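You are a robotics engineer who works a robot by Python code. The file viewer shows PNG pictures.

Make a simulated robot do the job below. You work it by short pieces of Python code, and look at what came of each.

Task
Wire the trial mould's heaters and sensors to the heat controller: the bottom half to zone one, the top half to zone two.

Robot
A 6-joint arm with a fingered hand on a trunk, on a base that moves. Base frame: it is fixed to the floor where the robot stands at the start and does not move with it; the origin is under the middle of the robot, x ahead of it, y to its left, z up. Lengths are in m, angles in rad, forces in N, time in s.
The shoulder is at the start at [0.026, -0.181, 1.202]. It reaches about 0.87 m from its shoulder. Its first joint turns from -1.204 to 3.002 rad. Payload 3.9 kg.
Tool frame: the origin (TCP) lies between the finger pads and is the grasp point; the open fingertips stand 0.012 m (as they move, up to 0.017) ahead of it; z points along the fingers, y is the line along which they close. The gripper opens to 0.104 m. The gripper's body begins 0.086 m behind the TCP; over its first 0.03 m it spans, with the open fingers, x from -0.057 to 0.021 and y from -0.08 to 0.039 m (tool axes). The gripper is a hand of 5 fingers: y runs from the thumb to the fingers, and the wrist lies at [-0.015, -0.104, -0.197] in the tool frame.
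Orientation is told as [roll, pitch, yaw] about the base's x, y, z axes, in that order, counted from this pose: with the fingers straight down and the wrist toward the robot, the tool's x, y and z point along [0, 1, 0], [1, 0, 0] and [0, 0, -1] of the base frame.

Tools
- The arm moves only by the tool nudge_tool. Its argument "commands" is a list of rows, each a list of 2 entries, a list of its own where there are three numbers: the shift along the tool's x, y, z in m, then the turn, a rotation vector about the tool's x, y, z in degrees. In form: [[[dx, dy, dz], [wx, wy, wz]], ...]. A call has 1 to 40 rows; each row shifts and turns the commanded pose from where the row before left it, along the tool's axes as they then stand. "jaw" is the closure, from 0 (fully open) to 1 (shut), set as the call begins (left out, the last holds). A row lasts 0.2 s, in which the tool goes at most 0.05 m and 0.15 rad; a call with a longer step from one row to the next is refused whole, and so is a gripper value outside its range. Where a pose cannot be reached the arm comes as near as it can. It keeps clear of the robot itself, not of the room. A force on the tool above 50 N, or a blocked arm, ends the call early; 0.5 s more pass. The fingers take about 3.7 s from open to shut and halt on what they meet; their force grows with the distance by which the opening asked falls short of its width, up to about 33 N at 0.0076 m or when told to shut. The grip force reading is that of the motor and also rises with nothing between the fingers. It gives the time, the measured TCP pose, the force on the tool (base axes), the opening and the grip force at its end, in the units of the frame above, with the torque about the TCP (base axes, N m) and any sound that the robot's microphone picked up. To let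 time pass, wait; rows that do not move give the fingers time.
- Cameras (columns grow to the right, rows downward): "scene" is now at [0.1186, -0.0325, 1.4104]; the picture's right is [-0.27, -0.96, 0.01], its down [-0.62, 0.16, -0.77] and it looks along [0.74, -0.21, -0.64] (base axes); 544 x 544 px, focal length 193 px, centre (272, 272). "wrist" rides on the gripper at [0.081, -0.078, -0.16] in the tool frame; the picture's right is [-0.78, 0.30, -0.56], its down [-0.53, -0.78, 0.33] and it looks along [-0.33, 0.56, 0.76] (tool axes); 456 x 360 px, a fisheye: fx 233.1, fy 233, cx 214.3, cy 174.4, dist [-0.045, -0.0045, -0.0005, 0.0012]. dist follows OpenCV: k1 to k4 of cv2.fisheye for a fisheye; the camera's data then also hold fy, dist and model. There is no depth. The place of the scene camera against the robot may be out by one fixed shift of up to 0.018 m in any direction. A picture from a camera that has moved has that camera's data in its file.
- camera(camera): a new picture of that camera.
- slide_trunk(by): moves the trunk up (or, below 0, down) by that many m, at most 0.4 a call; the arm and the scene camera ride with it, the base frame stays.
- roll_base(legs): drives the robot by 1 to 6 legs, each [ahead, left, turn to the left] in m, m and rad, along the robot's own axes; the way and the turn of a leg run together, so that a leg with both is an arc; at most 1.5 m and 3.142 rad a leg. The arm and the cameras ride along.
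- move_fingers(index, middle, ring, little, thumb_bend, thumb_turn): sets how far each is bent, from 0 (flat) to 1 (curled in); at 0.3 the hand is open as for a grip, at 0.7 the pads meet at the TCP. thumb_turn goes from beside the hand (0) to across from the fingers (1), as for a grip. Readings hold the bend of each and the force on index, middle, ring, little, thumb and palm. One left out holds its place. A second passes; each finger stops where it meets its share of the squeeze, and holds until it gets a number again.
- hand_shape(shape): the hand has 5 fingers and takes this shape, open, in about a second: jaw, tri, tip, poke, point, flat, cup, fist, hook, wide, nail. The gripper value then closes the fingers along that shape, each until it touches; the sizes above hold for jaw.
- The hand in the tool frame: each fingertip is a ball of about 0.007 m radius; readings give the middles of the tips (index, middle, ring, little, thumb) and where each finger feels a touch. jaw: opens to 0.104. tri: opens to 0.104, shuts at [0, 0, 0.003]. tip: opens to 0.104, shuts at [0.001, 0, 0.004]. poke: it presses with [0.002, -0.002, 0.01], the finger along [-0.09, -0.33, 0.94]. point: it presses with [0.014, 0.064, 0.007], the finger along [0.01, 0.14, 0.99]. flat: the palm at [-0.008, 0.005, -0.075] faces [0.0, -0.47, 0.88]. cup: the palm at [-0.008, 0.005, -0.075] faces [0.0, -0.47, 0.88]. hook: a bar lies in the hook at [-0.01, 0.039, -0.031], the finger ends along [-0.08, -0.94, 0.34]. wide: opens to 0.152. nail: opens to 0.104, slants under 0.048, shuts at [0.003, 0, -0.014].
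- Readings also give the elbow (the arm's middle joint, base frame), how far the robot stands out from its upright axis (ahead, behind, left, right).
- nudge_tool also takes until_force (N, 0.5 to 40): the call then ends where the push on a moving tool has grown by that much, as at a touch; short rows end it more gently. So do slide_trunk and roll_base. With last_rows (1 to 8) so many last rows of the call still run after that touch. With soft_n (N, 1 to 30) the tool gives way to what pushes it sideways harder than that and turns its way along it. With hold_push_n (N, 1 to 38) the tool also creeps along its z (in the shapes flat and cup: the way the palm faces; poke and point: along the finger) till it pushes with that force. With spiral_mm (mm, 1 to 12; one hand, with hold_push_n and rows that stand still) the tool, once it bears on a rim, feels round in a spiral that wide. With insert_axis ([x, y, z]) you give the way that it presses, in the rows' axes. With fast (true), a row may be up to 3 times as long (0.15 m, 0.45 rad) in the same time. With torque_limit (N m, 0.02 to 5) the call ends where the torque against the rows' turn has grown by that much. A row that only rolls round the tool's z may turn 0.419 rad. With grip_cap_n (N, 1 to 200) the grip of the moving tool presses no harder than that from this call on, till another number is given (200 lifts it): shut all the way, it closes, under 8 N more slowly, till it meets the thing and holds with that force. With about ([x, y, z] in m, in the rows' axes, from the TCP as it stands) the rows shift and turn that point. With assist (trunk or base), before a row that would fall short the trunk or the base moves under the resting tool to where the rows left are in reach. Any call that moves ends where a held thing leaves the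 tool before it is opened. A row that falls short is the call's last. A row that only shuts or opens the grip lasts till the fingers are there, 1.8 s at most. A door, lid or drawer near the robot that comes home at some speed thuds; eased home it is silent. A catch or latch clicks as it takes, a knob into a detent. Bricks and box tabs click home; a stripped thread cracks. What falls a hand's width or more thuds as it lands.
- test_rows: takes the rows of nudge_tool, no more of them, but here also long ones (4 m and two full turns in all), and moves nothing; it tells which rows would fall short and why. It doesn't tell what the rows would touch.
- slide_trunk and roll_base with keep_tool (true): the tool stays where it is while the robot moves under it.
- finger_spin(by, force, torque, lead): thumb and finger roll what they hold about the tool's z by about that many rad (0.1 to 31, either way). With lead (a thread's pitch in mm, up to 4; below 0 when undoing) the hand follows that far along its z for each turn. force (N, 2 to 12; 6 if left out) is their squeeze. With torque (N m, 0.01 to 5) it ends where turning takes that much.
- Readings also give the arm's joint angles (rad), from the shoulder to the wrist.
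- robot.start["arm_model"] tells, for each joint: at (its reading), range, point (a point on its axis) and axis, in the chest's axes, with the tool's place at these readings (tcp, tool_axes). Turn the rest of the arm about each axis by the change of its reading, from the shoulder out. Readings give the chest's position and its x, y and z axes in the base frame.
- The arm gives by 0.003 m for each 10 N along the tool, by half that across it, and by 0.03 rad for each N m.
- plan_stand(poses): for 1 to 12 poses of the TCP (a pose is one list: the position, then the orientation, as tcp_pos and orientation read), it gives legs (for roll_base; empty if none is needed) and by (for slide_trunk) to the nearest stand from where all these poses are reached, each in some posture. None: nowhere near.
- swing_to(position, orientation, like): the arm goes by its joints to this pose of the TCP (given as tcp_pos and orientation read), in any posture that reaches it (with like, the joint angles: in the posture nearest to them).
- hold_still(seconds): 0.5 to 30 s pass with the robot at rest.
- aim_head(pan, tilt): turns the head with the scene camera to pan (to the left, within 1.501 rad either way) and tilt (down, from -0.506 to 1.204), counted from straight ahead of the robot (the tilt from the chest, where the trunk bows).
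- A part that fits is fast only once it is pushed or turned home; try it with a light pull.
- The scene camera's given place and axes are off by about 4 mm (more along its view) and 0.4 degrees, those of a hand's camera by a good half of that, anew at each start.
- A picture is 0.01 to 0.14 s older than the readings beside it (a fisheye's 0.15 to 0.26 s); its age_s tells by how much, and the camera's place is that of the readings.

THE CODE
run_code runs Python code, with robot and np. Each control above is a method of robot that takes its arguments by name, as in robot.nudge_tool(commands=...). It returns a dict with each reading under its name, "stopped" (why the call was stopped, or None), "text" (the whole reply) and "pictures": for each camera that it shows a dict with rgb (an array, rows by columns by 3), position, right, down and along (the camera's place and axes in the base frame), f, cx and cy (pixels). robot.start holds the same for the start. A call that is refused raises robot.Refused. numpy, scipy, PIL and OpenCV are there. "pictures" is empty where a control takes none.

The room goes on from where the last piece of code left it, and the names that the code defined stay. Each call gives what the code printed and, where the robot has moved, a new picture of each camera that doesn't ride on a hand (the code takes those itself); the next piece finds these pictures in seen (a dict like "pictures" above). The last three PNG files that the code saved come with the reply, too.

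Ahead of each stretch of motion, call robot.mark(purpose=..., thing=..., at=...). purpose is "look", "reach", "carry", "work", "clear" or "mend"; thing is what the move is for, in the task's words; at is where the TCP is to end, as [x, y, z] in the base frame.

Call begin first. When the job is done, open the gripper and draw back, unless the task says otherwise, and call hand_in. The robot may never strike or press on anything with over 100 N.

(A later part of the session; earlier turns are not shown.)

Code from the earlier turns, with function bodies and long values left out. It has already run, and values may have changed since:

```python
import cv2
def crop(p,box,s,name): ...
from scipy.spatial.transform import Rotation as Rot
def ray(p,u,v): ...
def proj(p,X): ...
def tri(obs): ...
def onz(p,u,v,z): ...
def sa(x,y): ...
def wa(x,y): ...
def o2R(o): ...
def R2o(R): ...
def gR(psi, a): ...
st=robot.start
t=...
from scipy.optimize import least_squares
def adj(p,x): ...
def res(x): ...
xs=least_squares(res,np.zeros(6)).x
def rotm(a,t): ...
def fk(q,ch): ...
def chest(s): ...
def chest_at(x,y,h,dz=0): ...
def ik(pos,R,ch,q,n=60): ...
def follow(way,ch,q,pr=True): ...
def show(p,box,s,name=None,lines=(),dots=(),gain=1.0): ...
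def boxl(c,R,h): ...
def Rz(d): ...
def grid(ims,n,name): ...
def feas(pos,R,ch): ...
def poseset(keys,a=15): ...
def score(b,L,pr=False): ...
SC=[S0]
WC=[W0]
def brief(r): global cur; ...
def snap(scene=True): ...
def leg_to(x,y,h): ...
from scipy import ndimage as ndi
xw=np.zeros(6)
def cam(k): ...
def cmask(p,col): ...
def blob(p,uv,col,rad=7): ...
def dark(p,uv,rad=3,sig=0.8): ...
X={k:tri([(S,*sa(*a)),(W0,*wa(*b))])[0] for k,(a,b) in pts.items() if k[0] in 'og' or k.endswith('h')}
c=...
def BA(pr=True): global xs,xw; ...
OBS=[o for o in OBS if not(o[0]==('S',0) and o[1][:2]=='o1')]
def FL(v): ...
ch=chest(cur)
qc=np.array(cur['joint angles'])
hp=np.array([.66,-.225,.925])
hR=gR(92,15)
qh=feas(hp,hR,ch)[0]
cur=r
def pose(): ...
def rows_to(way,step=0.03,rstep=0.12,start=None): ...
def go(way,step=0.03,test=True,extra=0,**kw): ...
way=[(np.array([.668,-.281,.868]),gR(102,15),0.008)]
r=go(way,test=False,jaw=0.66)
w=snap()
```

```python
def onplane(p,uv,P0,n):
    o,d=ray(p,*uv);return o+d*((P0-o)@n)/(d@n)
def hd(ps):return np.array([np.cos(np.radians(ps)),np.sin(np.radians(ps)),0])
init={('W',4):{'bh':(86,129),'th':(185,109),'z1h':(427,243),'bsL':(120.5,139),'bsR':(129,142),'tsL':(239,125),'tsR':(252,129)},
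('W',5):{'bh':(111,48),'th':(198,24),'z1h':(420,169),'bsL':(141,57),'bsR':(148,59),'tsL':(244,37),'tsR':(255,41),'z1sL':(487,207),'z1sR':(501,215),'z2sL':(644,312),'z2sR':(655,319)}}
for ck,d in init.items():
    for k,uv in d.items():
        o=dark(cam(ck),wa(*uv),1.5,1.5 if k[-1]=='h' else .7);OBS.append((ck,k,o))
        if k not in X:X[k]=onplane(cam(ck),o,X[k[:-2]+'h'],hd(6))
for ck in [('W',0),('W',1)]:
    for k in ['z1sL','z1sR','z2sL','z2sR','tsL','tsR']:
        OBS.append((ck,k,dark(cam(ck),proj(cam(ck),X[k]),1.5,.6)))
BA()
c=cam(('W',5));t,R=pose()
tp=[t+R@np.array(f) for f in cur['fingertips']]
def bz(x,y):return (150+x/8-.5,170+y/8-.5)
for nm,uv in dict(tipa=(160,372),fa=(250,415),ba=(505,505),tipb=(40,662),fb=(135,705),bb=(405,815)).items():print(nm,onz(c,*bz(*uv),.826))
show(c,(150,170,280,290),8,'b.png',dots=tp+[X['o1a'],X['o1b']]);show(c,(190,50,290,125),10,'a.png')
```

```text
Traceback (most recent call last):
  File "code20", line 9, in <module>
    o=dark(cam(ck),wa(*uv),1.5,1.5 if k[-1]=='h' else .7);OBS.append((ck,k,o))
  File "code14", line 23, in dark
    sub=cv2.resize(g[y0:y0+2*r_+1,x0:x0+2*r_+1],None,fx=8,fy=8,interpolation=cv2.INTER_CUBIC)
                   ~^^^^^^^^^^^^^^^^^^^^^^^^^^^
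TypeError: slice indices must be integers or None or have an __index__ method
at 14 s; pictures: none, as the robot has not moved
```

```python
def dark(p,uv,rad=3,sig=0.8):
    g=np.pad(np.asarray(p['rgb']).astype(float).mean(2),20,mode='edge');u,v=uv;r_=int(rad+7);x0,y0=int(round(u))-r_,int(round(v))-r_
    sub=cv2.resize(g[y0+20:y0+2*r_+21,x0+20:x0+2*r_+21],None,fx=8,fy=8,interpolation=cv2.INTER_CUBIC)
    s=ndi.gaussian_filter(sub,8*sig)-ndi.gaussian_filter(sub,16*sig)
    yy,xx=np.mgrid[:s.shape[0],:s.shape[1]];U=(xx+.5)/8-.5+x0;V=(yy+.5)/8-.5+y0
    s[np.hypot(U-u,V-v)>rad]=1e3;i=np.unravel_index(s.argmin(),s.shape);return np.array([U[i],V[i]])
for ck,d in init.items():
    for k,uv in d.items():
        o=dark(cam(ck),wa(*uv),1.5,1.5 if k[-1]=='h' else .7);OBS.append((ck,k,o))
        if k not in X:X[k]=onplane(cam(ck),o,X[k[:-2]+'h'],hd(6))
for ck in [('W',0),('W',1)]:
    for k in ['z1sL','z1sR','z2sL','z2sR','tsL','tsR']:
        OBS.append((ck,k,dark(cam(ck),proj(cam(ck),X[k]),1.5,.6)))
BA()
c=cam(('W',5));t,R=pose()
tp=[t+R@np.array(f) for f in cur['fingertips']]
def bz(x,y):return (150+x/8-.5,170+y/8-.5)
for nm,uv in dict(tipa=(160,372),fa=(250,415),ba=(505,505),tipb=(40,662),fb=(135,705),bb=(405,815)).items():print(nm,onz(c,*bz(*uv),.826))
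show(c,(150,170,280,290),8,'b.png',dots=tp+[X['o1a'],X['o1b']]);show(c,(190,50,290,125),10,'a.png')
```

```text
bh [0.7907 0.1453 0.848 ] [0.0029 0.0025 0.0028]
bsL [0.7956 0.0951 0.8478] [0.0041 0.0051 0.0041]
bsR [0.7974 0.0848 0.847 ] [0.004  0.0048 0.0041]
g1a [0.6485 0.0715 0.8248] [0.0029 0.0024 0.0034]
g1b [0.6113 0.0857 0.8256] [0.0028 0.0024 0.0032]
g2a [ 0.509  -0.0749  0.8276] [0.0026 0.0023 0.0032]
g2b [ 0.4695 -0.079   0.8286] [0.0026 0.0023 0.0032]
o1a [ 0.6675 -0.2805  0.8249] [0.0042 0.0029 0.0048]
o1b [ 0.6303 -0.2884  0.8235] [0.0039 0.0029 0.0048]
o2a [0.4758 0.1865 0.8235] [0.0026 0.0024 0.0034]
o2b [0.4793 0.1477 0.8241] [0.0025 0.0023 0.0032]
th [0.8042 0.018  0.8992] [0.0028 0.0025 0.0026]
tsL [ 0.8099 -0.0321  0.8986] [0.0029 0.0026 0.0028]
tsR [ 0.8111 -0.0431  0.8985] [0.003  0.0026 0.0028]
z1h [ 0.8262 -0.1913  0.8579] [0.0032 0.0026 0.0029]
z1sL [ 0.834  -0.2411  0.8557] [0.0055 0.0027 0.0044]
z1sR [ 0.8344 -0.2523  0.8565] [0.0063 0.0027 0.0051]
z2h [ 0.8389 -0.3217  0.8584] [0.0053 0.0033 0.0046]
z2sL [ 0.8433 -0.3719  0.8586] [0.0082 0.0043 0.0063]
z2sR [ 0.8495 -0.3853  0.8551] [0.0079 0.0044 0.0061]
xs [-0.0078  0.0141  0.005  -0.0011 -0.0035  0.0159] xw [ 0.0003  0.0001  0.0006 -0.0041  0.     -0.0022] rms 0.14026576936646293 []
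tipa [ 0.6624 -0.2532  0.826 ]
fa [ 0.6647 -0.2651  0.826 ]
ba [ 0.6743 -0.2978  0.826 ]
tipb [ 0.6238 -0.2618  0.826 ]
fb [ 0.6262 -0.2736  0.826 ]
bb [ 0.6332 -0.3073  0.826 ]
at 14 s; pictures: b.png, a.png
```

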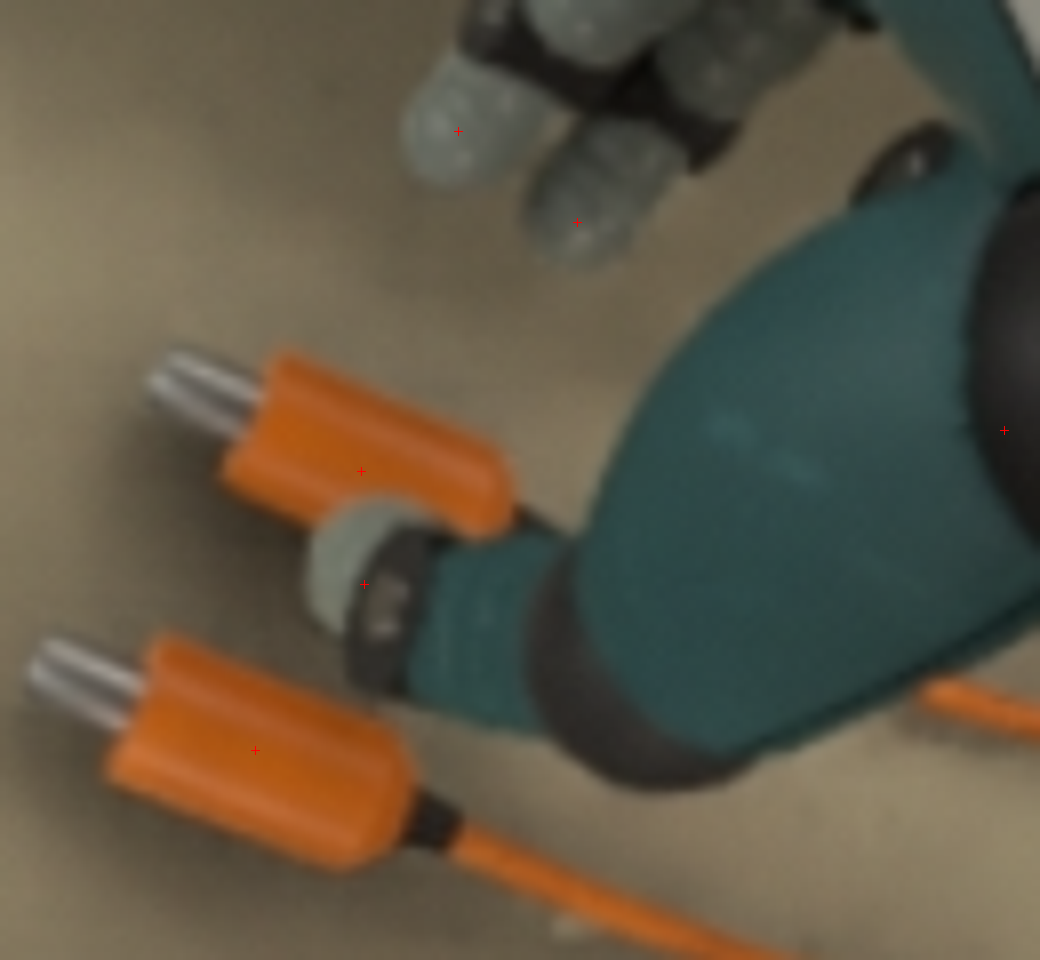

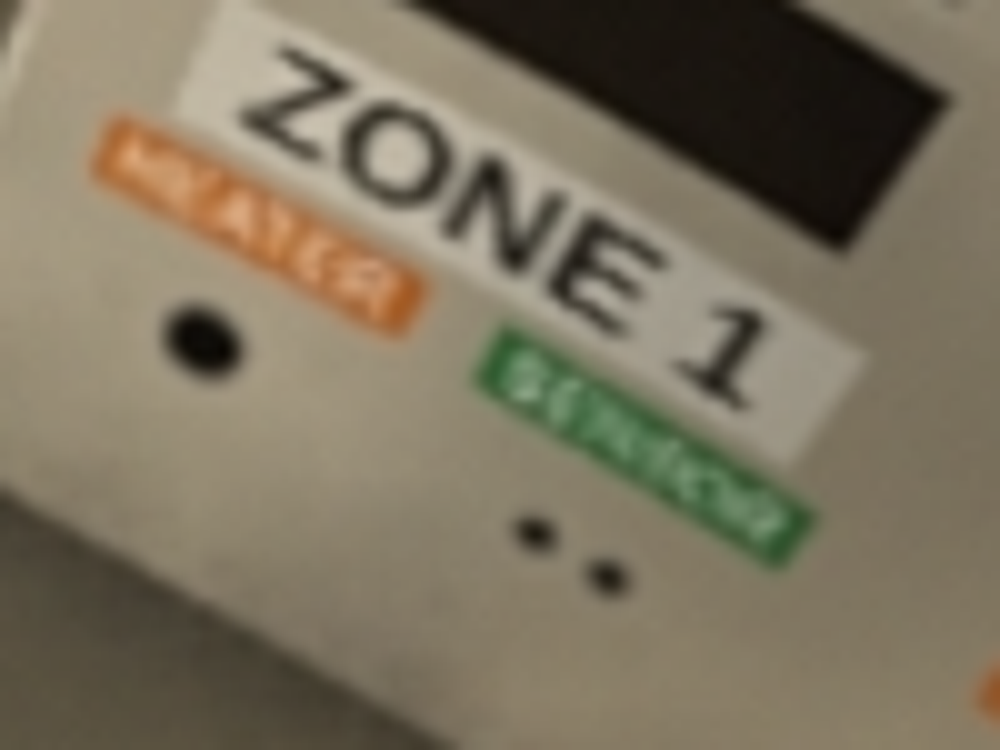

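```python
print(tri([(cam(('W',4)),*wa(753,288)),(cam(('W',5)),*wa(795,258)),(cam(('W',0)),*wa(581,183))]),tri([(cam(('W',4)),*wa(428,95)),(cam(('W',0)),*wa(420,62)),(cam(('S',0)),*sa(551,302))]))
Rg=gR(105,10);pc=np.array([.670,-.2825,.824]);g=pc-0.0055*hd(105)+0.001*Rg[:,1]
r=go([([g[0],g[1],.850],Rg,.005),([g[0],g[1],.833],Rg,.005)],test=False,jaw=0.74)
w=snap(False);show(cam(('W',len(WC)-1)),(140,160,270,280),8,'b.png',dots=[pc]);print(r['finger forces'])
```

```text
(array([ 0.8495, -0.4133,  0.9731]), [array([-0.3, -0.4]), array([ 0.6, -3.2]), array([-0.2,  1.6])]) (array([ 0.8231, -0.1492,  0.9728]), [array([-0. , -1.5]), array([0.8, 0.3]), array([-0.2,  0.5])])
stop: None | t 15.7 pos [0.6715, -0.2873, 0.8349] ori [0.169, 0.004, 0.264] F [0.2, 0.7, 0.6] w 0.0263 gf 0.0
W 6 S 5
[0.0, 0.0, 0.1, 0.1, 0.1, 0.1]
at 16 s; pictures: scene, b.png
```

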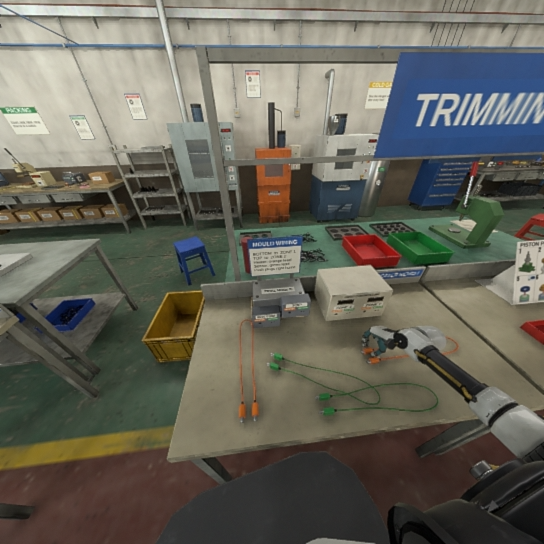

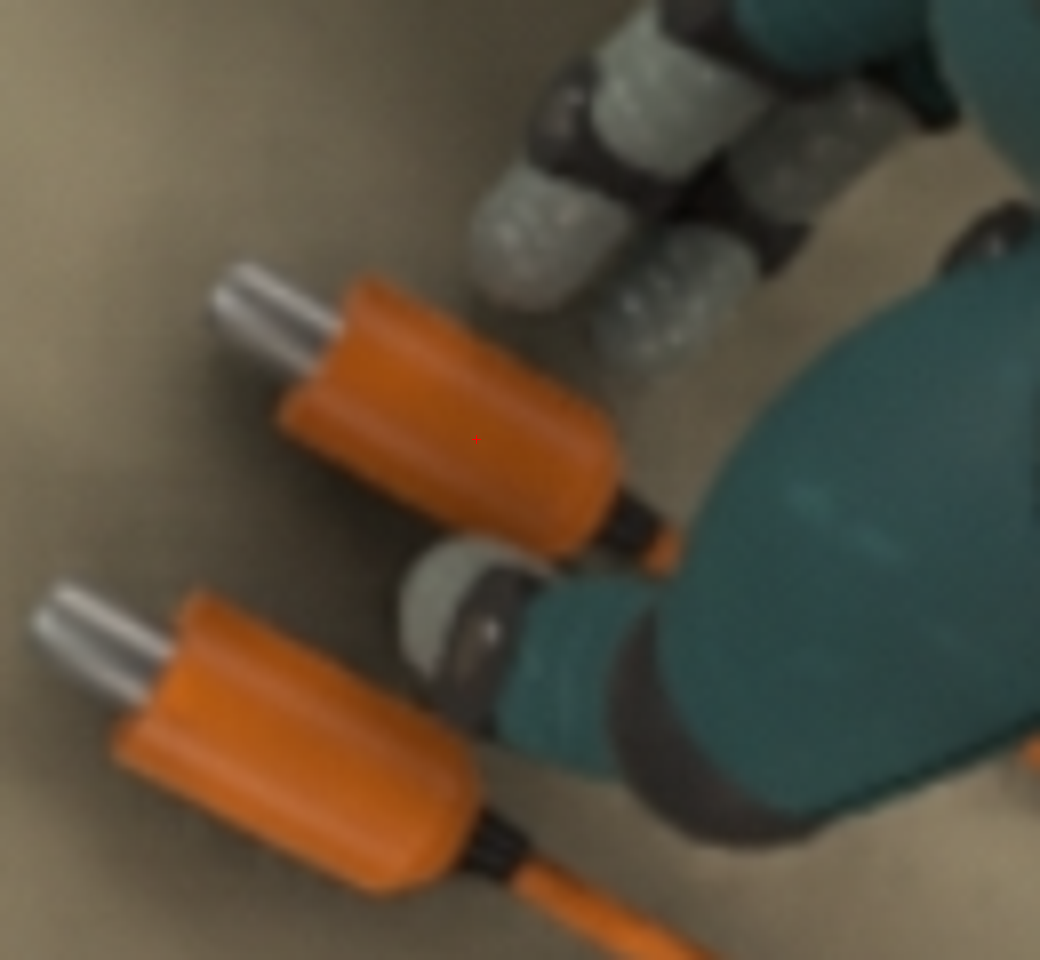

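```python
t,R=pose()
r=go([(t+[0,0,-.014],R,.001)],test=False,until_force=2.5);print(r['text'])
```

```text
stop: stopped in row 5: the force on the tool changed by as much as was asked; the commanded pose now lies on the row's line, as far along as the tool got | t 17.2 pos [0.6714, -0.2886, 0.8335] ori [0.169, 0.003, 0.264] F [-0.1, 0.3, 1.2] w 0.026 gf 0.0
t: 17.2
tcp_pos: [0.6714, -0.2886, 0.8335]
orientation: [0.169, 0.003, 0.264]
force: [-0.1, 0.3, 1.2]
ft_torque: [-0.02, -0.03, -0.03]
gripper_width: 0.026
grip_force: 0.0
shape: tri
bend: [0.59, 0.6, 0.95, 0.96, 0.6, 1.0]
finger forces: [0.0, 0.9, 0.0, 0.0, 0.1, 0.0]
fingertips: [[0.0088, 0.0202, 0.0042], [-0.0076, 0.0204, 0.0035], [-0.0245, -0.0066, -0.0542], [-0.0368, -0.0074, -0.0615], [0.0006, -0.0213, 0.0027]]
touch: [-, [-0.0119, 0.0184, 0.012], -, -, -]
joint angles: [-0.187, 0.923, 0.0, 1.534, 1.148, -0.724, -0.082]
elbow: [0.2804, -0.3474, 1.122]
joints allow a turn about the tool's z of: [2.793, -1.047]
trunk travel left (down, up): [-0.427, 0.03]
robot x, y, heading: [0.1579, 0.0792, 0.274]
stands out: [0.452, 0.303, 0.285, 0.586]
chest position: [0.132, 0.0688, 1.3248]
chest axes: [[0.9624, 0.2716, -0.0028], [-0.2716, 0.9624, 0.0041], [0.0038, -0.0032, 1.0]]
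head pan, tilt: [-0.272, 0.637]
stopped in row 5: the force on the tool changed by as much as was asked; the commanded pose now lies on the row's line, as far along as the tool got
at 17 s; pictures: scene
```

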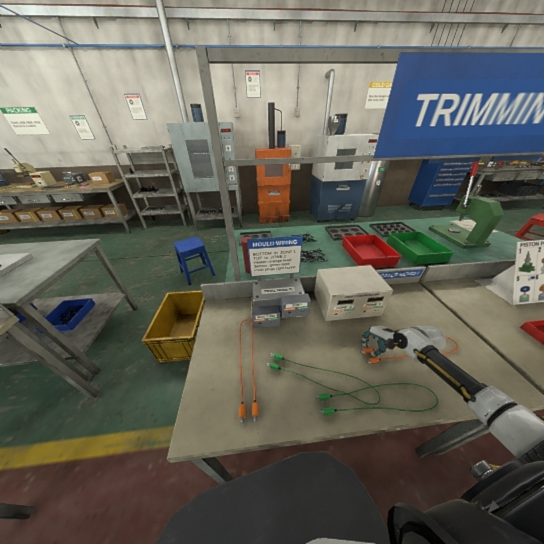

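```python
from scipy.spatial import ConvexHull
def contour(p,uv,col,rad=40,opn=9):
    im=np.asarray(p['rgb']).astype(np.float32);m=cmask(p,col).astype(np.float32)
    m4=cv2.resize(m,None,fx=4,fy=4,interpolation=cv2.INTER_CUBIC)
    u,v=int(uv[0]*4+2),int(uv[1]*4+2);inside=np.median(m4[v-10:v+10,u-10:u+10]);bg=0.03 if col=='o' else -0.03
    B=(m4>(inside+bg)/2).astype(np.uint8)
    if col=='g':
        i4=cv2.resize(im,None,fx=4,fy=4,interpolation=cv2.INTER_CUBIC);B&=((i4[...,1]-i4[...,2])/(i4[...,1]+i4[...,2]+20)>0.09).astype(np.uint8)
    B2=cv2.morphologyEx(B,cv2.MORPH_OPEN,cv2.getStructuringElement(cv2.MORPH_ELLIPSE,(opn,opn)))
    lab,n=ndi.label(B2);L=lab[v,u]
    assert L>0
    cs=cv2.findContours((lab==L).astype(np.uint8),cv2.RETR_EXTERNAL,cv2.CHAIN_APPROX_NONE)[0][0][::3,0].astype(float)
    cs=(cs+.5)/4-.5
    return cs[np.linalg.norm(cs-uv,axis=1)<rad]
def cylv(r,x0,x1,n=24):
    a=np.linspace(0,2*np.pi,n,endpoint=False);return np.array([[x,r*np.cos(t),r*np.sin(t)] for x in (x0,x1) for t in a])
def sd(c,V,pts_):
    h=ConvexHull(proj(c,V));return (pts_@h.equations[:,:2].T+h.equations[:,2]).max(1)
def hull(c,V):
    h=ConvexHull(proj(c,V)).vertices;return [(V[h[i-1]],V[h[i]]) for i in range(len(h))]
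c5,c6=cam(('W',5)),cam(('W',6))
for nm,p0 in (('a',pc),('b',np.array([.63,-.291,.824]))):
    cs=[(c,contour(c,proj(c,p0),'o')) for c in (c5,c6)]
    f=lambda x:np.concatenate([sd(c,x[:3]+cylv(x[4],-x[5]/2,x[5]/2)@Rz(x[3]).T,q) for c,q in cs])
    s=least_squares(f,np.r_[p0,105,.009,.034],loss='cauchy',f_scale=.4,x_scale=[.001]*3+[3,.001,.001]);print(s.x,np.median(abs(s.fun)))
```

```text
[  0.6629  -0.2795   0.8373 101.838    0.0093   0.0298] 0.3582458808858391
[  0.6269  -0.287    0.8369 101.3528   0.0094   0.0297] 0.26671923718498647
at 17 s; pictures: none, as the robot has not moved
```

```python
ZB=0.8205
w=snap(False);c7=cam(('W',len(WC)-1))
for c in (c5,c6,c7):
  for p0 in (pc,np.array([.63,-.291,.824])):
    q=contour(c,proj(c,p0),'o')
    f=lambda x:sd(c,np.r_[x[:2],ZB+.0095]+cylv(x[3],-x[4]/2,x[4]/2)@Rz(x[2]).T,q)
    s=least_squares(f,np.r_[p0[:2],105,.009,.034],loss='cauchy',f_scale=.4,x_scale=[.001]*2+[3,.001,.001]);print(s.x,np.median(abs(s.fun)))
    if p0 is pc:x=s.x
P=np.r_[x[:2],ZB+.0095]
t,R=pose()
show(c7,(140,160,270,280),8,'b.png',lines=hull(c7,P+cylv(x[3],-x[4]/2,x[4]/2)@Rz(x[2]).T)+hull(c7,P+cylv(.0045,x[4]/2,x[4]/2+.014)@Rz(x[2]).T),dots=[t+R@np.array(f) for f in cur['fingertips']])
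```

```text
W 7 S 5
[  0.67    -0.2809 102.1215   0.0057   0.0324] 0.41863070682768466
[  0.6286  -0.2896 102.0619   0.0097   0.032 ] 0.17556309798314373
[  0.6663  -0.2796 102.4025   0.0098   0.0311] 0.3204050760083277
[  0.6287  -0.2875 100.7896   0.0097   0.032 ] 0.2557635204780979
[  0.6664  -0.2806 102.4728   0.0098   0.0317] 0.3294382494453103
[  0.6285  -0.288  101.3803   0.0098   0.0321] 0.2418719369439657
at 17 s; pictures: b.png
```

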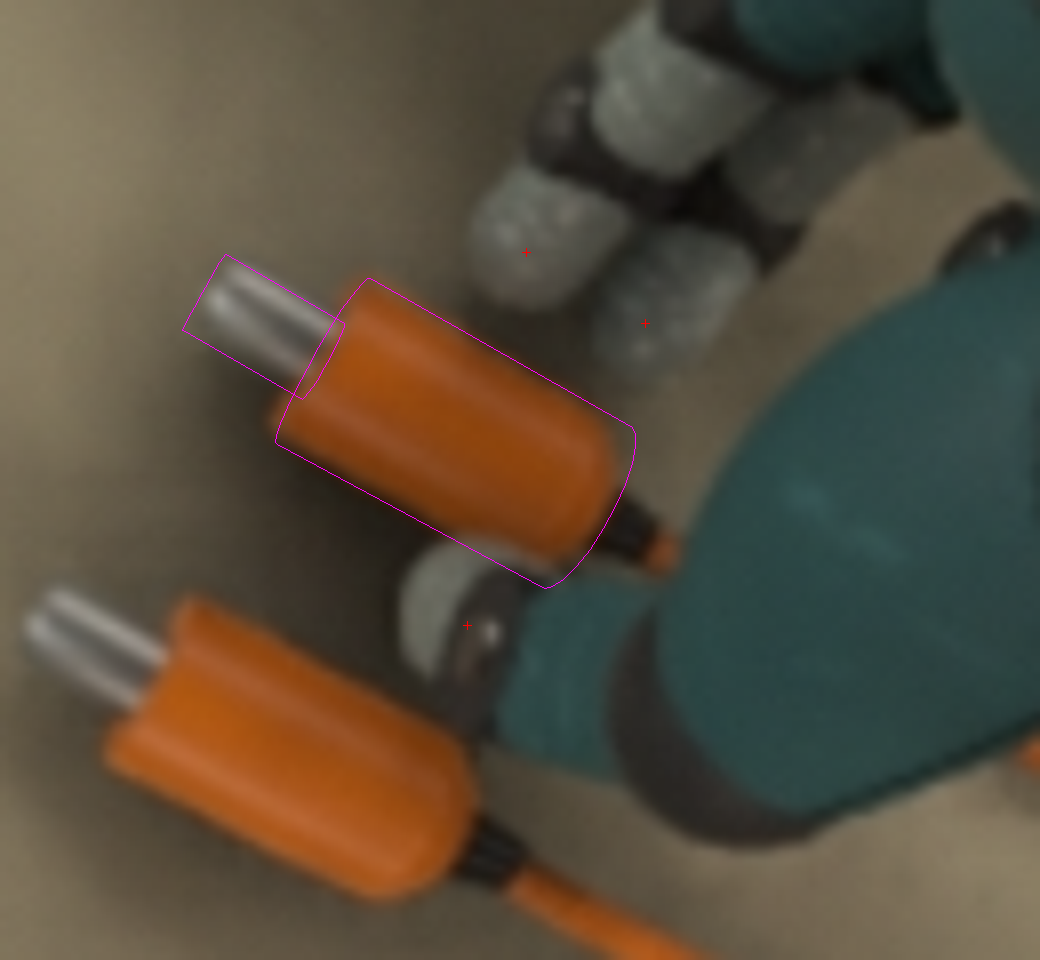

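```python
cmd=None
def go(way,step=0.03,test=False,extra=0,**kw):
    global cmd
    rows=rows_to(way,step,start=cmd)+[[[0,0,0],[0,0,0]]]*extra
    if test:
        tr=robot.test_rows(commands=rows)['text']
        if not tr.startswith('every row is in reach'): print('TEST:',tr); raise Exception('rows fall short')
    r=robot.nudge_tool(commands=rows,**kw);brief(r)
    if r['stopped'] or 'hold_push_n' in kw or 'soft_n' in kw: cmd=None
    elif way: cmd=(np.array(way[-1][0],float),way[-1][1])
    return r
def hand(r):print('ff',r['finger forces'],'tips',[r['fingertips'][i] for i in (0,1,4)],'touch',r.get('touch'),'T',r['ft_torque'],r.get('sound'))
Rg=gR(102.5,10)
r=go([([.6677,-.285,.8342],Rg,.003)],jaw=0.76)
r=go([],extra=3,jaw=1.0,grip_cap_n=25);hand(r)
w=snap(False);show(w,(140,160,270,280),8,'b.png')
```

```text
stop: None | t 18.2 pos [0.6671, -0.2841, 0.8349] ori [0.175, -0.003, 0.215] F [-0.5, 0.0, -0.3] w 0.0247 gf 0.1
stop: None | t 19.9 pos [0.6671, -0.2838, 0.8354] ori [0.175, -0.001, 0.215] F [0.2, 0.0, 0.5] w 0.0117 gf 24.6
ff [11.6, 10.4, 0.1, 0.2, 21.7, 0.1] tips [[0.008, 0.0126, 0.0039], [-0.0083, 0.0135, 0.0038], [0.0002, -0.014, 0.0017]] touch [[0.0079, 0.0077, 0.0055], [-0.0095, 0.0086, 0.0037], None, None, [-0.0002, -0.0097, 0.0047]] T [0.0, 0.03, -0.01] None
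W 8 S 5
at 20 s; pictures: scene, b.png
```

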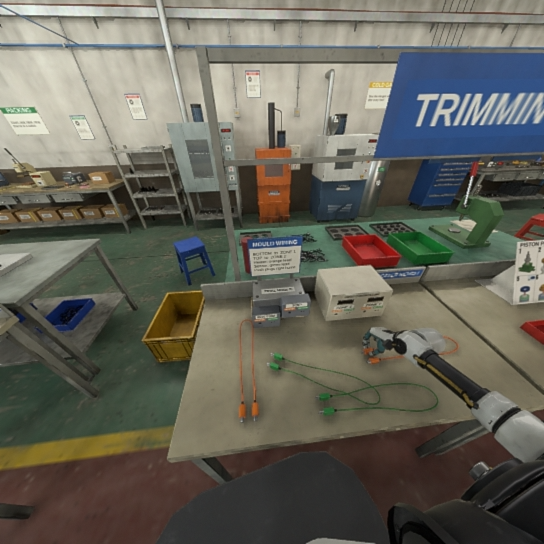

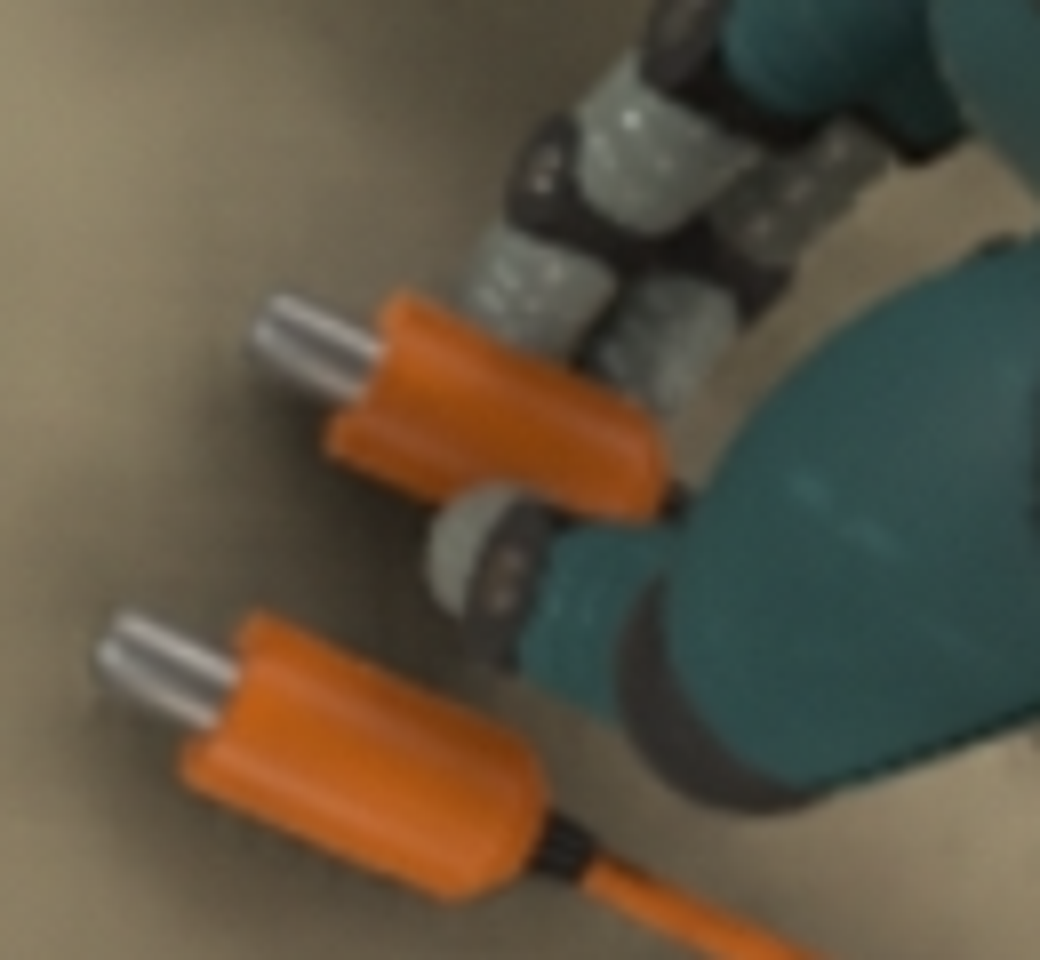

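```python
robot.mark(purpose='carry',thing='heater lead plug to zone two',at=[.80,-.326,.866])
r=go([([.670,-.287,.855],gR(100,10),.007),([.715,-.325,.868],gR(40,10))],test=True);hand(r)
w=snap();show(w,(0,0,456,360),2,'a.png');show(w,(140,160,270,280),8,'b.png')
```

```text
stop: None | t 22.9 pos [0.7143, -0.3245, 0.8682] ori [0.174, -0.003, -0.876] F [0.7, -0.3, -0.8] w 0.0115 gf 25.4
ff [11.4, 10.1, 0.0, 0.1, 21.4, 0.1] tips [[0.0081, 0.0136, 0.0037], [-0.0075, 0.0127, 0.0032], [0.0011, -0.0144, 0.0036]] touch [[0.0078, 0.0097, 0.0047], [-0.008, 0.0092, 0.0039], None, None, [-0.0003, -0.0103, 0.0045]] T [-0.01, 0.01, -0.04] None
W 9 S 6
at 23 s; pictures: scene, a.png, b.png
```

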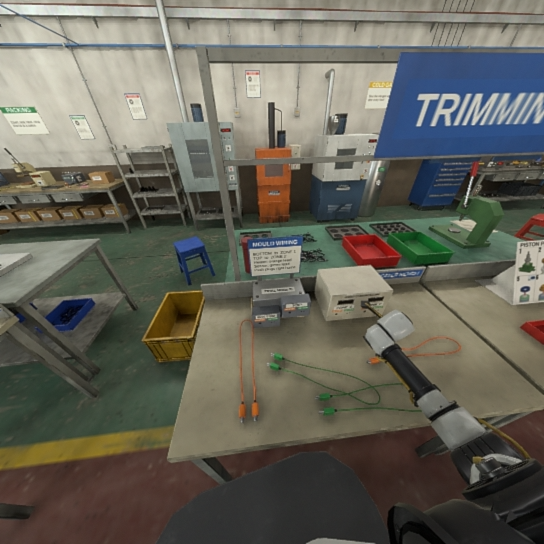

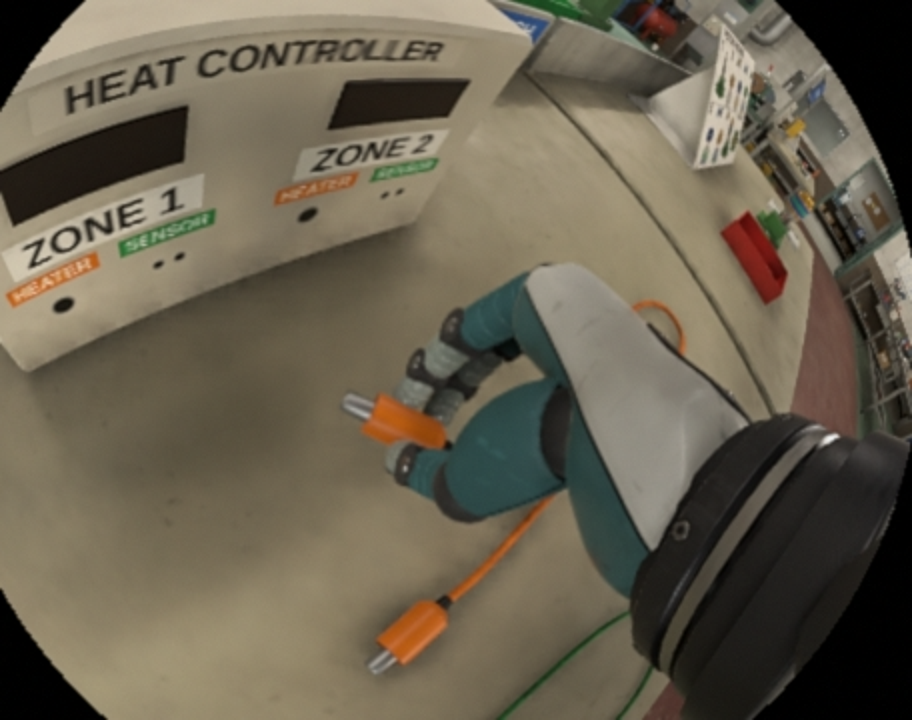

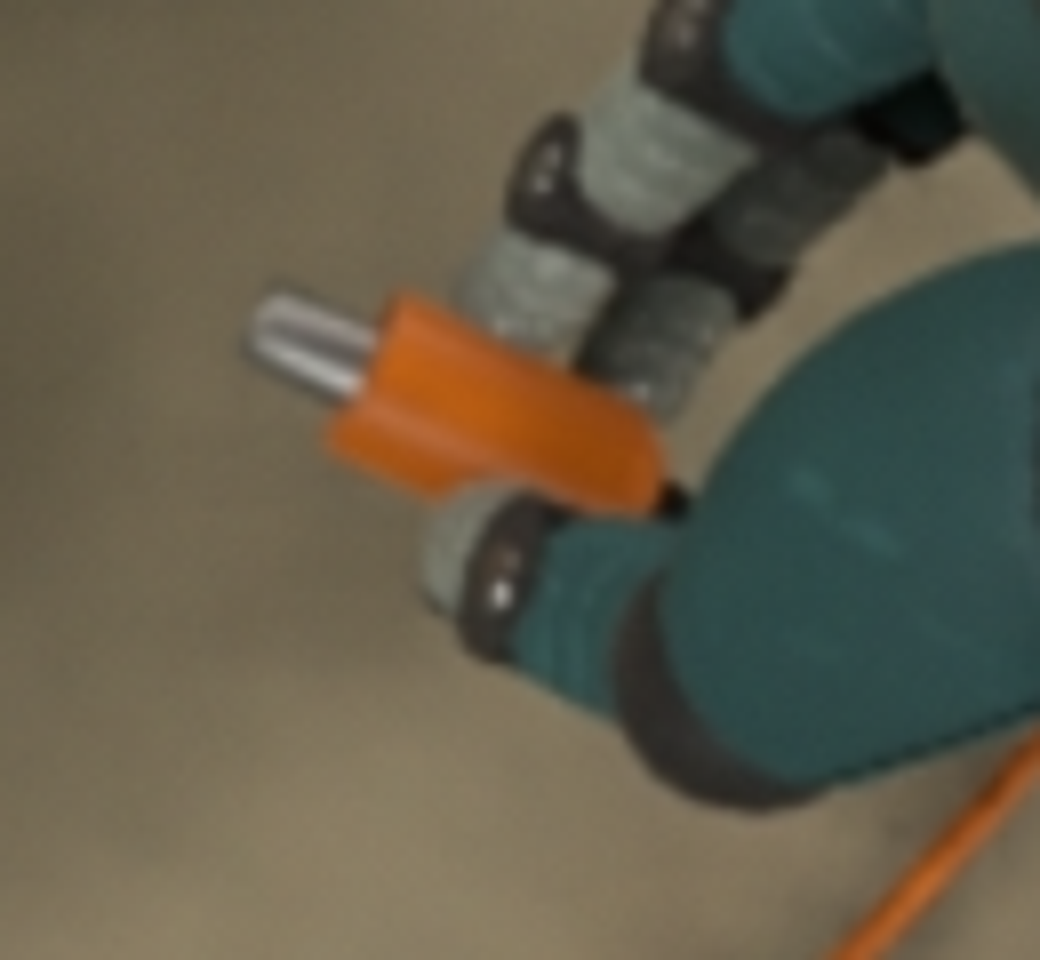

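```python
PRI={k:ZB+(.009 if k[0]=='o' else .011) for k in X if k[0] in 'og'}
def stand_of(ck):
    s=(WC if ck[0]=='W' else SC)[ck[1]].get('state',st)['robot x, y, heading']
    for i,b in enumerate(STANDS):
        if np.linalg.norm(np.array(s)-b)<.004:return i
    STANDS.append(np.array(s));return len(STANDS)-1
STANDS=[];DV={}
PAN={'c':['z1h','z1sL','z1sR','z2h','z2sL','z2sR'],'m':['bh','bsL','bsR','th','tsL','tsR']};PSI={'c':6.,'m':6.}
def BA(pr=True):
    global xs,xw
    ks=sorted({o[1] for o in OBS});cks=sorted({o[0] for o in OBS});sid=[stand_of(c) for c in cks];now=stand_of(('W',len(WC)-1));ns=len(STANDS)
    idx={ck:(np.array([ks.index(o[1]) for o in OBS if o[0]==ck]),np.array([o[2] for o in OBS if o[0]==ck])) for ck in cks}
    wt=np.concatenate([[1.0 if ks[i][0] in 'og' else .3 for i in idx[ck][0]] for ck in cks])
    n1=12+3*len(ks);n2=n1+6*len(cks);n3=n2+3*ns
    def mk(x,i):
        ck=cks[i];c=adj(adj(WC[ck[1]],x[6:12]) if ck[0]=='W' else adj(SC[ck[1]],x[:6]),x[n1+6*i:][:6])
        if sid[i]!=now:
            o=x[n2+3*sid[i]:][:3];Rr=Rz(np.degrees(o[2]));c['position']=Rr@c['position']+[o[0],o[1],0]
            for a in('right','down','along'):c[a]=Rr@c[a]
        return c
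    def f(x):
        P=x[12:n1].reshape(-1,3)
        r=np.concatenate([proj(mk(x,i),P[idx[ck][0]])-idx[ck][1] for i,ck in enumerate(cks)])/wt[:,None]
        e=[(P[ks.index(k)][2]-z)/.002 for k,z in PRI.items()]
        for j,pn in enumerate('cm'):
            Q=P[[ks.index(k) for k in PAN[pn]]];d=Q@hd(np.degrees(x[n3+j]));e+=list((d-d.mean())/.0002)
            for G in ([Q] if pn=='c' else [Q[:3],Q[3:]]):e+=list((G[:,2]-G[:,2].mean())/.0002)
        return np.r_[r.ravel(),e,x[:3]/.012,x[3:6]/.007,x[6:9]/.0025,x[9:12]/.004,x[n1:n2]/np.tile([.0006]*3+[.002]*3,len(cks)),x[n2:n3]/np.tile([.003,.003,.004],ns)]
    s=least_squares(f,np.r_[xs,xw,np.ravel([X[k] for k in ks]),np.zeros(6*len(cks)+3*ns),np.radians([PSI['c'],PSI['m']])],loss='soft_l1',f_scale=2,x_scale=.01,max_nfev=15)
    xs,xw=s.x[:6],s.x[6:12];sd_=np.sqrt(np.diag(np.linalg.pinv(s.jac.T@s.jac)));PSI['c'],PSI['m']=np.degrees(s.x[n3:])
    for i,k in enumerate(ks):
        X[k]=s.x[12+3*i:][:3]
        if pr is True or (pr and k.startswith(pr)):print(k,X[k],sd_[12+3*i:][:3])
    for i,ck in enumerate(cks):DV[ck]=mk(s.x,i)
    e=np.linalg.norm(s.fun[:2*len(OBS)].reshape(-1,2),axis=1)*wt;nm=[(ck,ks[i]) for ck in cks for i in idx[ck][0]]
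    print('xs',xs,'xw',xw,'stands',s.x[n2:n3],PSI,'rms %.2f'%e.mean(),[(nm[i],round(e[i],1)) for i in np.where(e>0.9)[0]])
def addobs(ck,d):
    for k,uv in d.items():
        c=cam(ck);OBS.append((ck,k,dark(c,wa(*uv) if uv is not None else proj(c,X[k]),2.5,2.2 if k[-1]=='h' else 1.0)))
addobs(('W',9),{'z1h':(64,305),'z1sL':(158,264),'z1sR':(180,257),'z2h':(308,214),'z2sL':(385,195),'z2sR':(399,192)})
BA()
def toolcam(w):
    t,R=np.array(w['state']['tcp_pos']),o2R(w['state']['orientation']);c=adj(w,xw)
    c['position']=R.T@(c['position']-t)
    for a in('right','down','along'):c[a]=R.T@c[a]
    return c
for i in (5,8,9):tc=toolcam(WC[i]);print(tc['position'],tc['along'])
def cz(x,y):return (140+x/8-.5,160+y/8-.5)
G=gR(0,10)
for nm,uv in dict(tip=(262,315),front=(362,368),back=(655,492)).items():print(nm,G@onplane(tc,cz(*uv),np.array([0,-.0005,0]),np.array([0,1,0])))
```

```text
bh [0.7875 0.144  0.8516] [0.0022 0.0018 0.002 ]
bsL [0.7926 0.0941 0.8516] [0.0021 0.0019 0.002 ]
bsR [0.7937 0.0829 0.8515] [0.002  0.0018 0.002 ]
g1a [0.6433 0.0697 0.831 ] [0.0026 0.0022 0.0019]
g1b [0.6066 0.0841 0.8311] [0.0024 0.0022 0.0018]
g2a [ 0.5048 -0.076   0.8315] [0.0019 0.0018 0.0018]
g2b [ 0.4654 -0.0801  0.8317] [0.0018 0.0018 0.0018]
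o1a [ 0.6629 -0.2822  0.8295] [0.003  0.0021 0.002 ]
o1b [ 0.6248 -0.2896  0.8294] [0.0028 0.0021 0.002 ]
o2a [0.4713 0.1848 0.829 ] [0.0024 0.0025 0.0019]
o2b [0.4749 0.1463 0.8291] [0.0022 0.0024 0.0018]
th [0.8006 0.0168 0.9033] [0.0018 0.0016 0.002 ]
tsL [ 0.8058 -0.0337  0.9032] [0.0018 0.0015 0.002 ]
tsR [ 0.8069 -0.0448  0.9032] [0.0018 0.0015 0.002 ]
z1h [ 0.8227 -0.1929  0.8623] [0.0015 0.0014 0.002 ]
z1sL [ 0.8276 -0.243   0.8623] [0.0015 0.0013 0.002 ]
z1sR [ 0.8287 -0.254   0.8623] [0.0015 0.0013 0.002 ]
z2h [ 0.8356 -0.3243  0.8624] [0.0016 0.0013 0.002 ]
z2sL [ 0.8405 -0.3748  0.8624] [0.0017 0.0014 0.002 ]
z2sR [ 0.8417 -0.3861  0.8624] [0.0017 0.0014 0.002 ]
xs [-0.0089  0.0123 -0.0009 -0.0012 -0.0013  0.0137] xw [ 0.0001  0.0019 -0.0053 -0.0032  0.0033 -0.0018] stands [-0.0014 -0.0005 -0.0015  0.     -0.      0.    ] {'c': np.float64(5.615153706677749), 'm': np.float64(5.870815359274105)} rms 0.19 []
[ 0.0802 -0.0834 -0.1643] [-0.3388  0.5542  0.7603]
[ 0.0781 -0.0827 -0.1628] [-0.3367  0.5536  0.7618]
[ 0.0816 -0.0823 -0.1627] [-0.3395  0.5528  0.7609]
tip [ 0.0335  0.0005 -0.0086]
front [ 0.0211  0.0005 -0.0091]
back [-0.0136  0.0005 -0.0041]
at 23 s; pictures: none, as the robot has not moved
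```

```python
r=robot.camera(camera='wrist');print(r.keys(),r['text'][:300]);print(r['pictures']['wrist']['position'],WC[-1]['position'])
ps_=[]
for w_ in WC[1:]:
    t,R=np.array(w_['state']['tcp_pos']),o2R(w_['state']['orientation']);ps_.append(np.r_[R.T@(w_['position']-t),R.T@w_['right'],R.T@w_['down'],R.T@w_['along']])
ps_=np.array(ps_);print(ps_[:,:3],ps_.mean(0),ps_.std(0))
m_=ps_.mean(0)
def toolcam(w,x=None):
    c=dict(w);c['position']=np.array([.081,-.078,-.160]);C=Rot.from_matrix(m_[3:].reshape(3,3).T).as_matrix();c['right'],c['down'],c['along']=C.T
    return adj(c,xw if x is None else x)
sph=np.array([v/np.linalg.norm(v) for v in np.random.RandomState(0).randn(500,3)])
ims=[]
for x in (np.zeros(6),xw):
  for i in (4,5):
    tc=toolcam(WC[i],x)
    for j in (0,4):
        f=np.array(WC[i]['state']['fingertips'][j]);u,v=proj(tc,f)
        ims.append(show(tc,(u-18,v-18,u+18,v+18),8,lines=hull(tc,f+.0075*sph)))
grid(ims,4,'a.png')
```

```text
dict_keys(['stopped', 'text', 'taken', 'pictures']) taken
[ 0.7041 -0.2309  1.0388] [ 0.7041 -0.2309  1.0388]
[[ 0.0805 -0.0787 -0.1592]
 [ 0.0802 -0.0783 -0.1599]
 [ 0.0801 -0.0792 -0.1586]
 [ 0.0794 -0.0799 -0.1594]
 [ 0.0795 -0.0789 -0.1609]
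 [ 0.078  -0.0792 -0.1585]
 [ 0.0786 -0.0784 -0.1596]
 [ 0.0774 -0.0783 -0.1593]
 [ 0.0809 -0.0779 -0.1592]] [ 0.0794 -0.0788 -0.1594 -0.7764  0.2961 -0.5564 -0.5346 -0.7769  0.3326 -0.3337  0.5556  0.7615] [0.0011 0.0006 0.0007 0.0006 0.0019 0.0007 0.0015 0.001  0.001  0.0014 0.001  0.0008]
at 23 s; pictures: a.png
```

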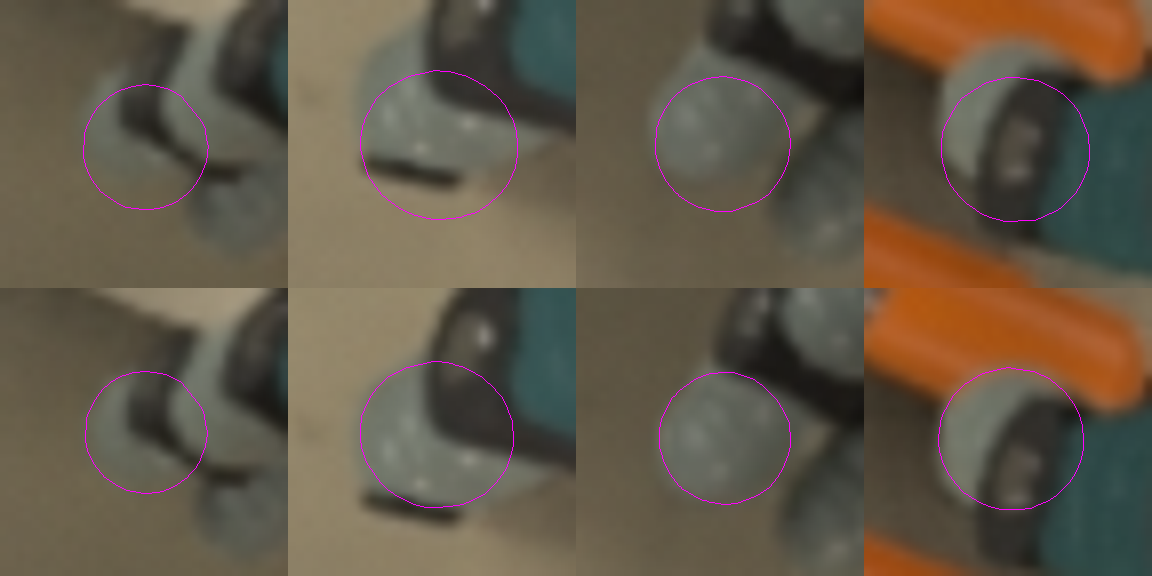

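```python
def gcam(w,a=10):
    c=toolcam(w);G=gR(0,a)
    for k in('position','right','down','along'):c[k]=G@c[k]
    return c
OB=np.vstack([cylv(.0098,-.013,.016),cylv(.0065,-.0165,.016)]);OP=np.vstack([cylv(.0045,.016,.027),cylv(.0033,.016,.029)])
def Rp(yaw,pitch,roll=0):return Rot.from_euler('ZYX',[yaw,-pitch,roll],degrees=True).as_matrix()
def fitO(c,p0,yaw0,z,name='b.png'):
    q=contour(c,proj(c,np.r_[p0[:2],z]),'o');best=None
    for dy in (0,.002,-.002):
        f=lambda x:sd(c,np.r_[x[:2],z]+OB@Rz(x[2]).T,q)
        s=least_squares(f,np.r_[np.array(p0[:2])+dy*hd(yaw0+90)[:2],yaw0],loss='cauchy',f_scale=.4,x_scale=[.001]*2+[3])
        if best is None or s.cost<best.cost:best=s
    x=best.x;P=np.r_[x[:2],z];u,v=proj(c,P)
    if name:show(c,(u-50,v-45,u+50,v+45),8,name,lines=hull(c,P+OB@Rz(x[2]).T)+hull(c,P+OP@Rz(x[2]).T))
    print('plug',P,round(x[2],1),'res %.2f'%np.median(abs(best.fun)));return P,x[2]
gc=gcam(WC[9]);P,yw=fitO(gc,[.004,0],0,-.0055)
tipG=P+.029*hd(yw);print(tipG)
PS=5.8
def ins_pose(sock,gap,tipG,yw=0,a=10):
    R=gR(PS-yw,a);return sock-gap*hd(PS)-Rz(PS-yw)@tipG,R
print(ins_pose(X['z2h'],.02,tipG))
```

```text
plug [ 0.0045  0.0016 -0.0055] 0.1 res 0.55
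[ 0.0335  0.0016 -0.0055]
(array([ 0.7825, -0.3314,  0.8679]), array([[ 0.9798,  0.1011,  0.1728],
       [ 0.0995, -0.9949,  0.0175],
       [ 0.1736,  0.    , -0.9848]]))
at 23 s; pictures: b.png
```

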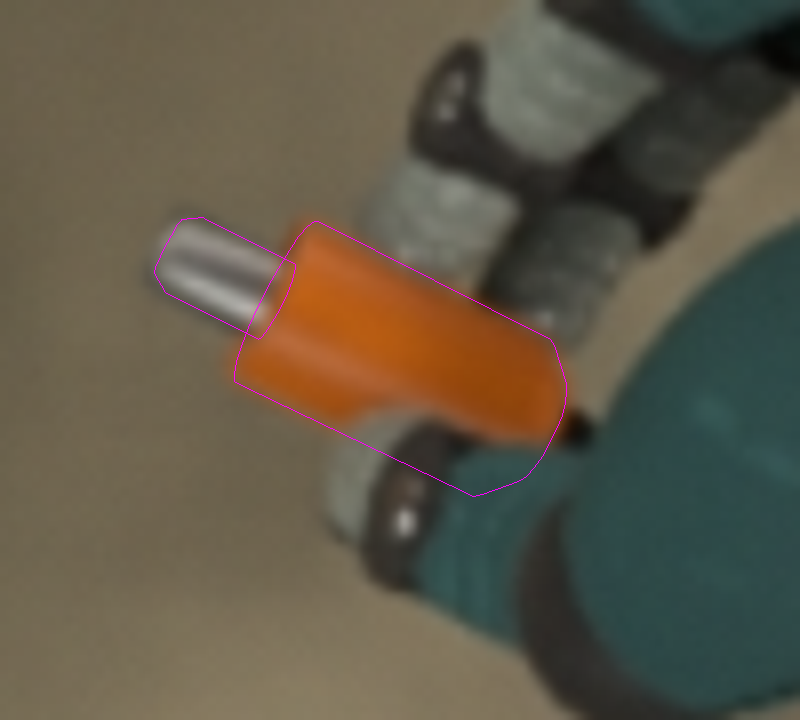

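```python
tipG=np.array([.034,.001,-.006])
r=go([ins_pose(X['z2h'],.06,tipG)],test=True)
w=snap(False);c=cam(('W',len(WC)-1));show(c,(60,80,300,280),4,'a.png',dots=[X[k] for k in PAN['c']])
```

```text
stop: None | t 25.1 pos [0.7422, -0.335, 0.8682] ori [0.178, 0.002, -1.473] F [0.0, -0.9, -1.1] w 0.0112 gf 24.5
W 10 S 6
at 25 s; pictures: scene, a.png
```

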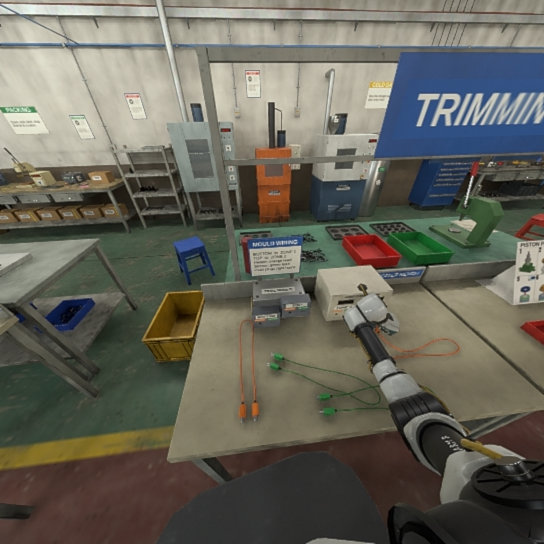

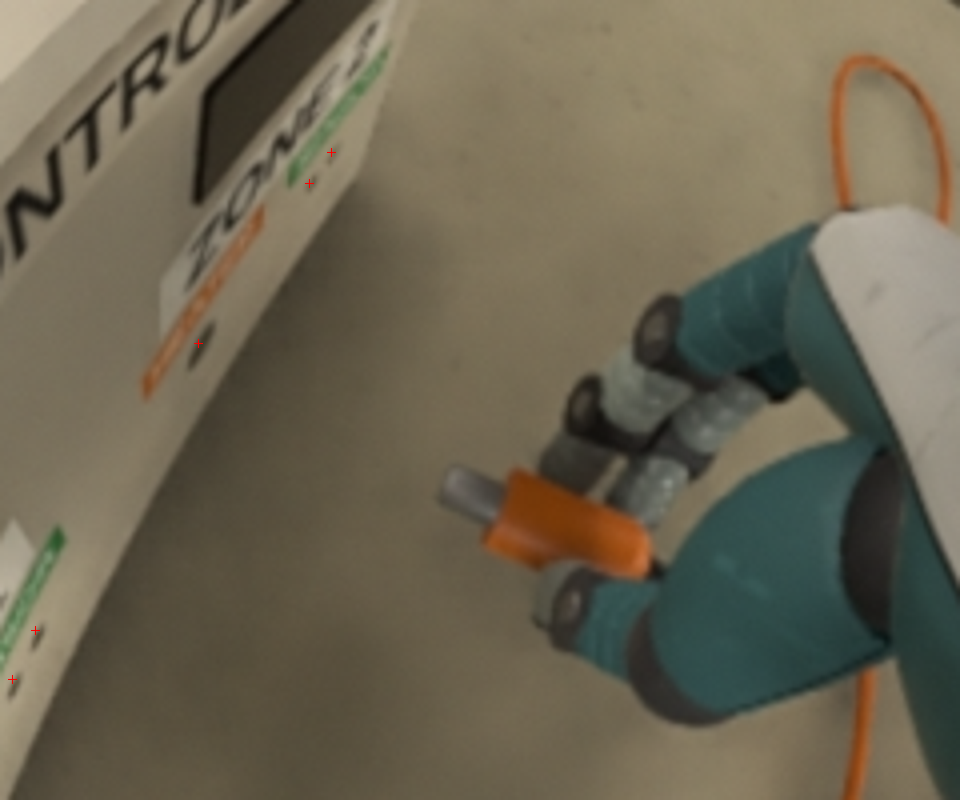

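```python
addobs(('W',10),{k:None for k in ['z1sL','z1sR','z2h','z2sL','z2sR']});BA('z2')
AXI=lambda a=10:[float(np.cos(np.radians(a))),0,float(np.sin(np.radians(a)))]
def depth(sock,tipG,a=10):
    t,R=pose();tip=t+R@gR(0,a).T@tipG;d=Rz(PS).T@(tip-sock);print('tip rel socket (in,left,up) mm',(d*1000).round(1),'F',(Rz(PS).T@cur['force']).round(1),[l for l in cur['text'].split('\n') if 'sound' in l or 'click' in l]);return d
robot.mark(purpose='work',thing='heater lead plug into zone two',at=FL(ins_pose(X['z2h'],-.013,tipG)[0]))
r=go([ins_pose(X['z2h'],.004,tipG)+(.01,),ins_pose(X['z2h'],-.014,tipG)+(.0012,)],test=True,until_force=6);depth(X['z2h'],tipG);hand(r)
w=snap();show(w,(60,80,300,280),4,'a.png');show(SC[-1],(320,260,420,350),8,'b.png')
```

```text
z2h [ 0.8355 -0.3237  0.8632] [0.0012 0.001  0.002 ]
z2sL [ 0.8405 -0.3739  0.8632] [0.0012 0.0011 0.002 ]
z2sR [ 0.8416 -0.3849  0.8632] [0.0013 0.0011 0.002 ]
xs [-0.0097  0.013  -0.0013 -0.0003 -0.0012  0.0129] xw [-0.001   0.002  -0.0057 -0.0019  0.0046 -0.0023] stands [-0.0013 -0.0006 -0.0015  0.     -0.     -0.    ] {'c': np.float64(5.745680233571698), 'm': np.float64(5.874232635344119)} rms 0.19 []
stop: stopped in row 17: the force on the tool changed by as much as was asked; the commanded pose now lies on the row's line, as far along as the tool got | t 30.1 pos [0.8067, -0.3272, 0.8703] ori [0.178, 0.002, -1.473] F [-3.1, -0.1, 2.3] w 0.0119 gf 24.7
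tip rel socket (in,left,up) mm [5.  0.3 1.2] F [-3.1  0.2  2.3] []
ff [11.0, 10.7, 0.0, 0.0, 21.7, 0.1] tips [[0.0074, 0.0126, 0.0042], [-0.0099, 0.0123, 0.0037], [-0.0015, -0.0149, 0.003]] touch [[0.0077, 0.0081, 0.0048], [-0.0094, 0.0087, 0.0037], None, None, [-0.0014, -0.0098, 0.0042]] T [0.01, -0.03, 0.02] None
W 11 S 7
at 30 s; pictures: scene, a.png, b.png
```

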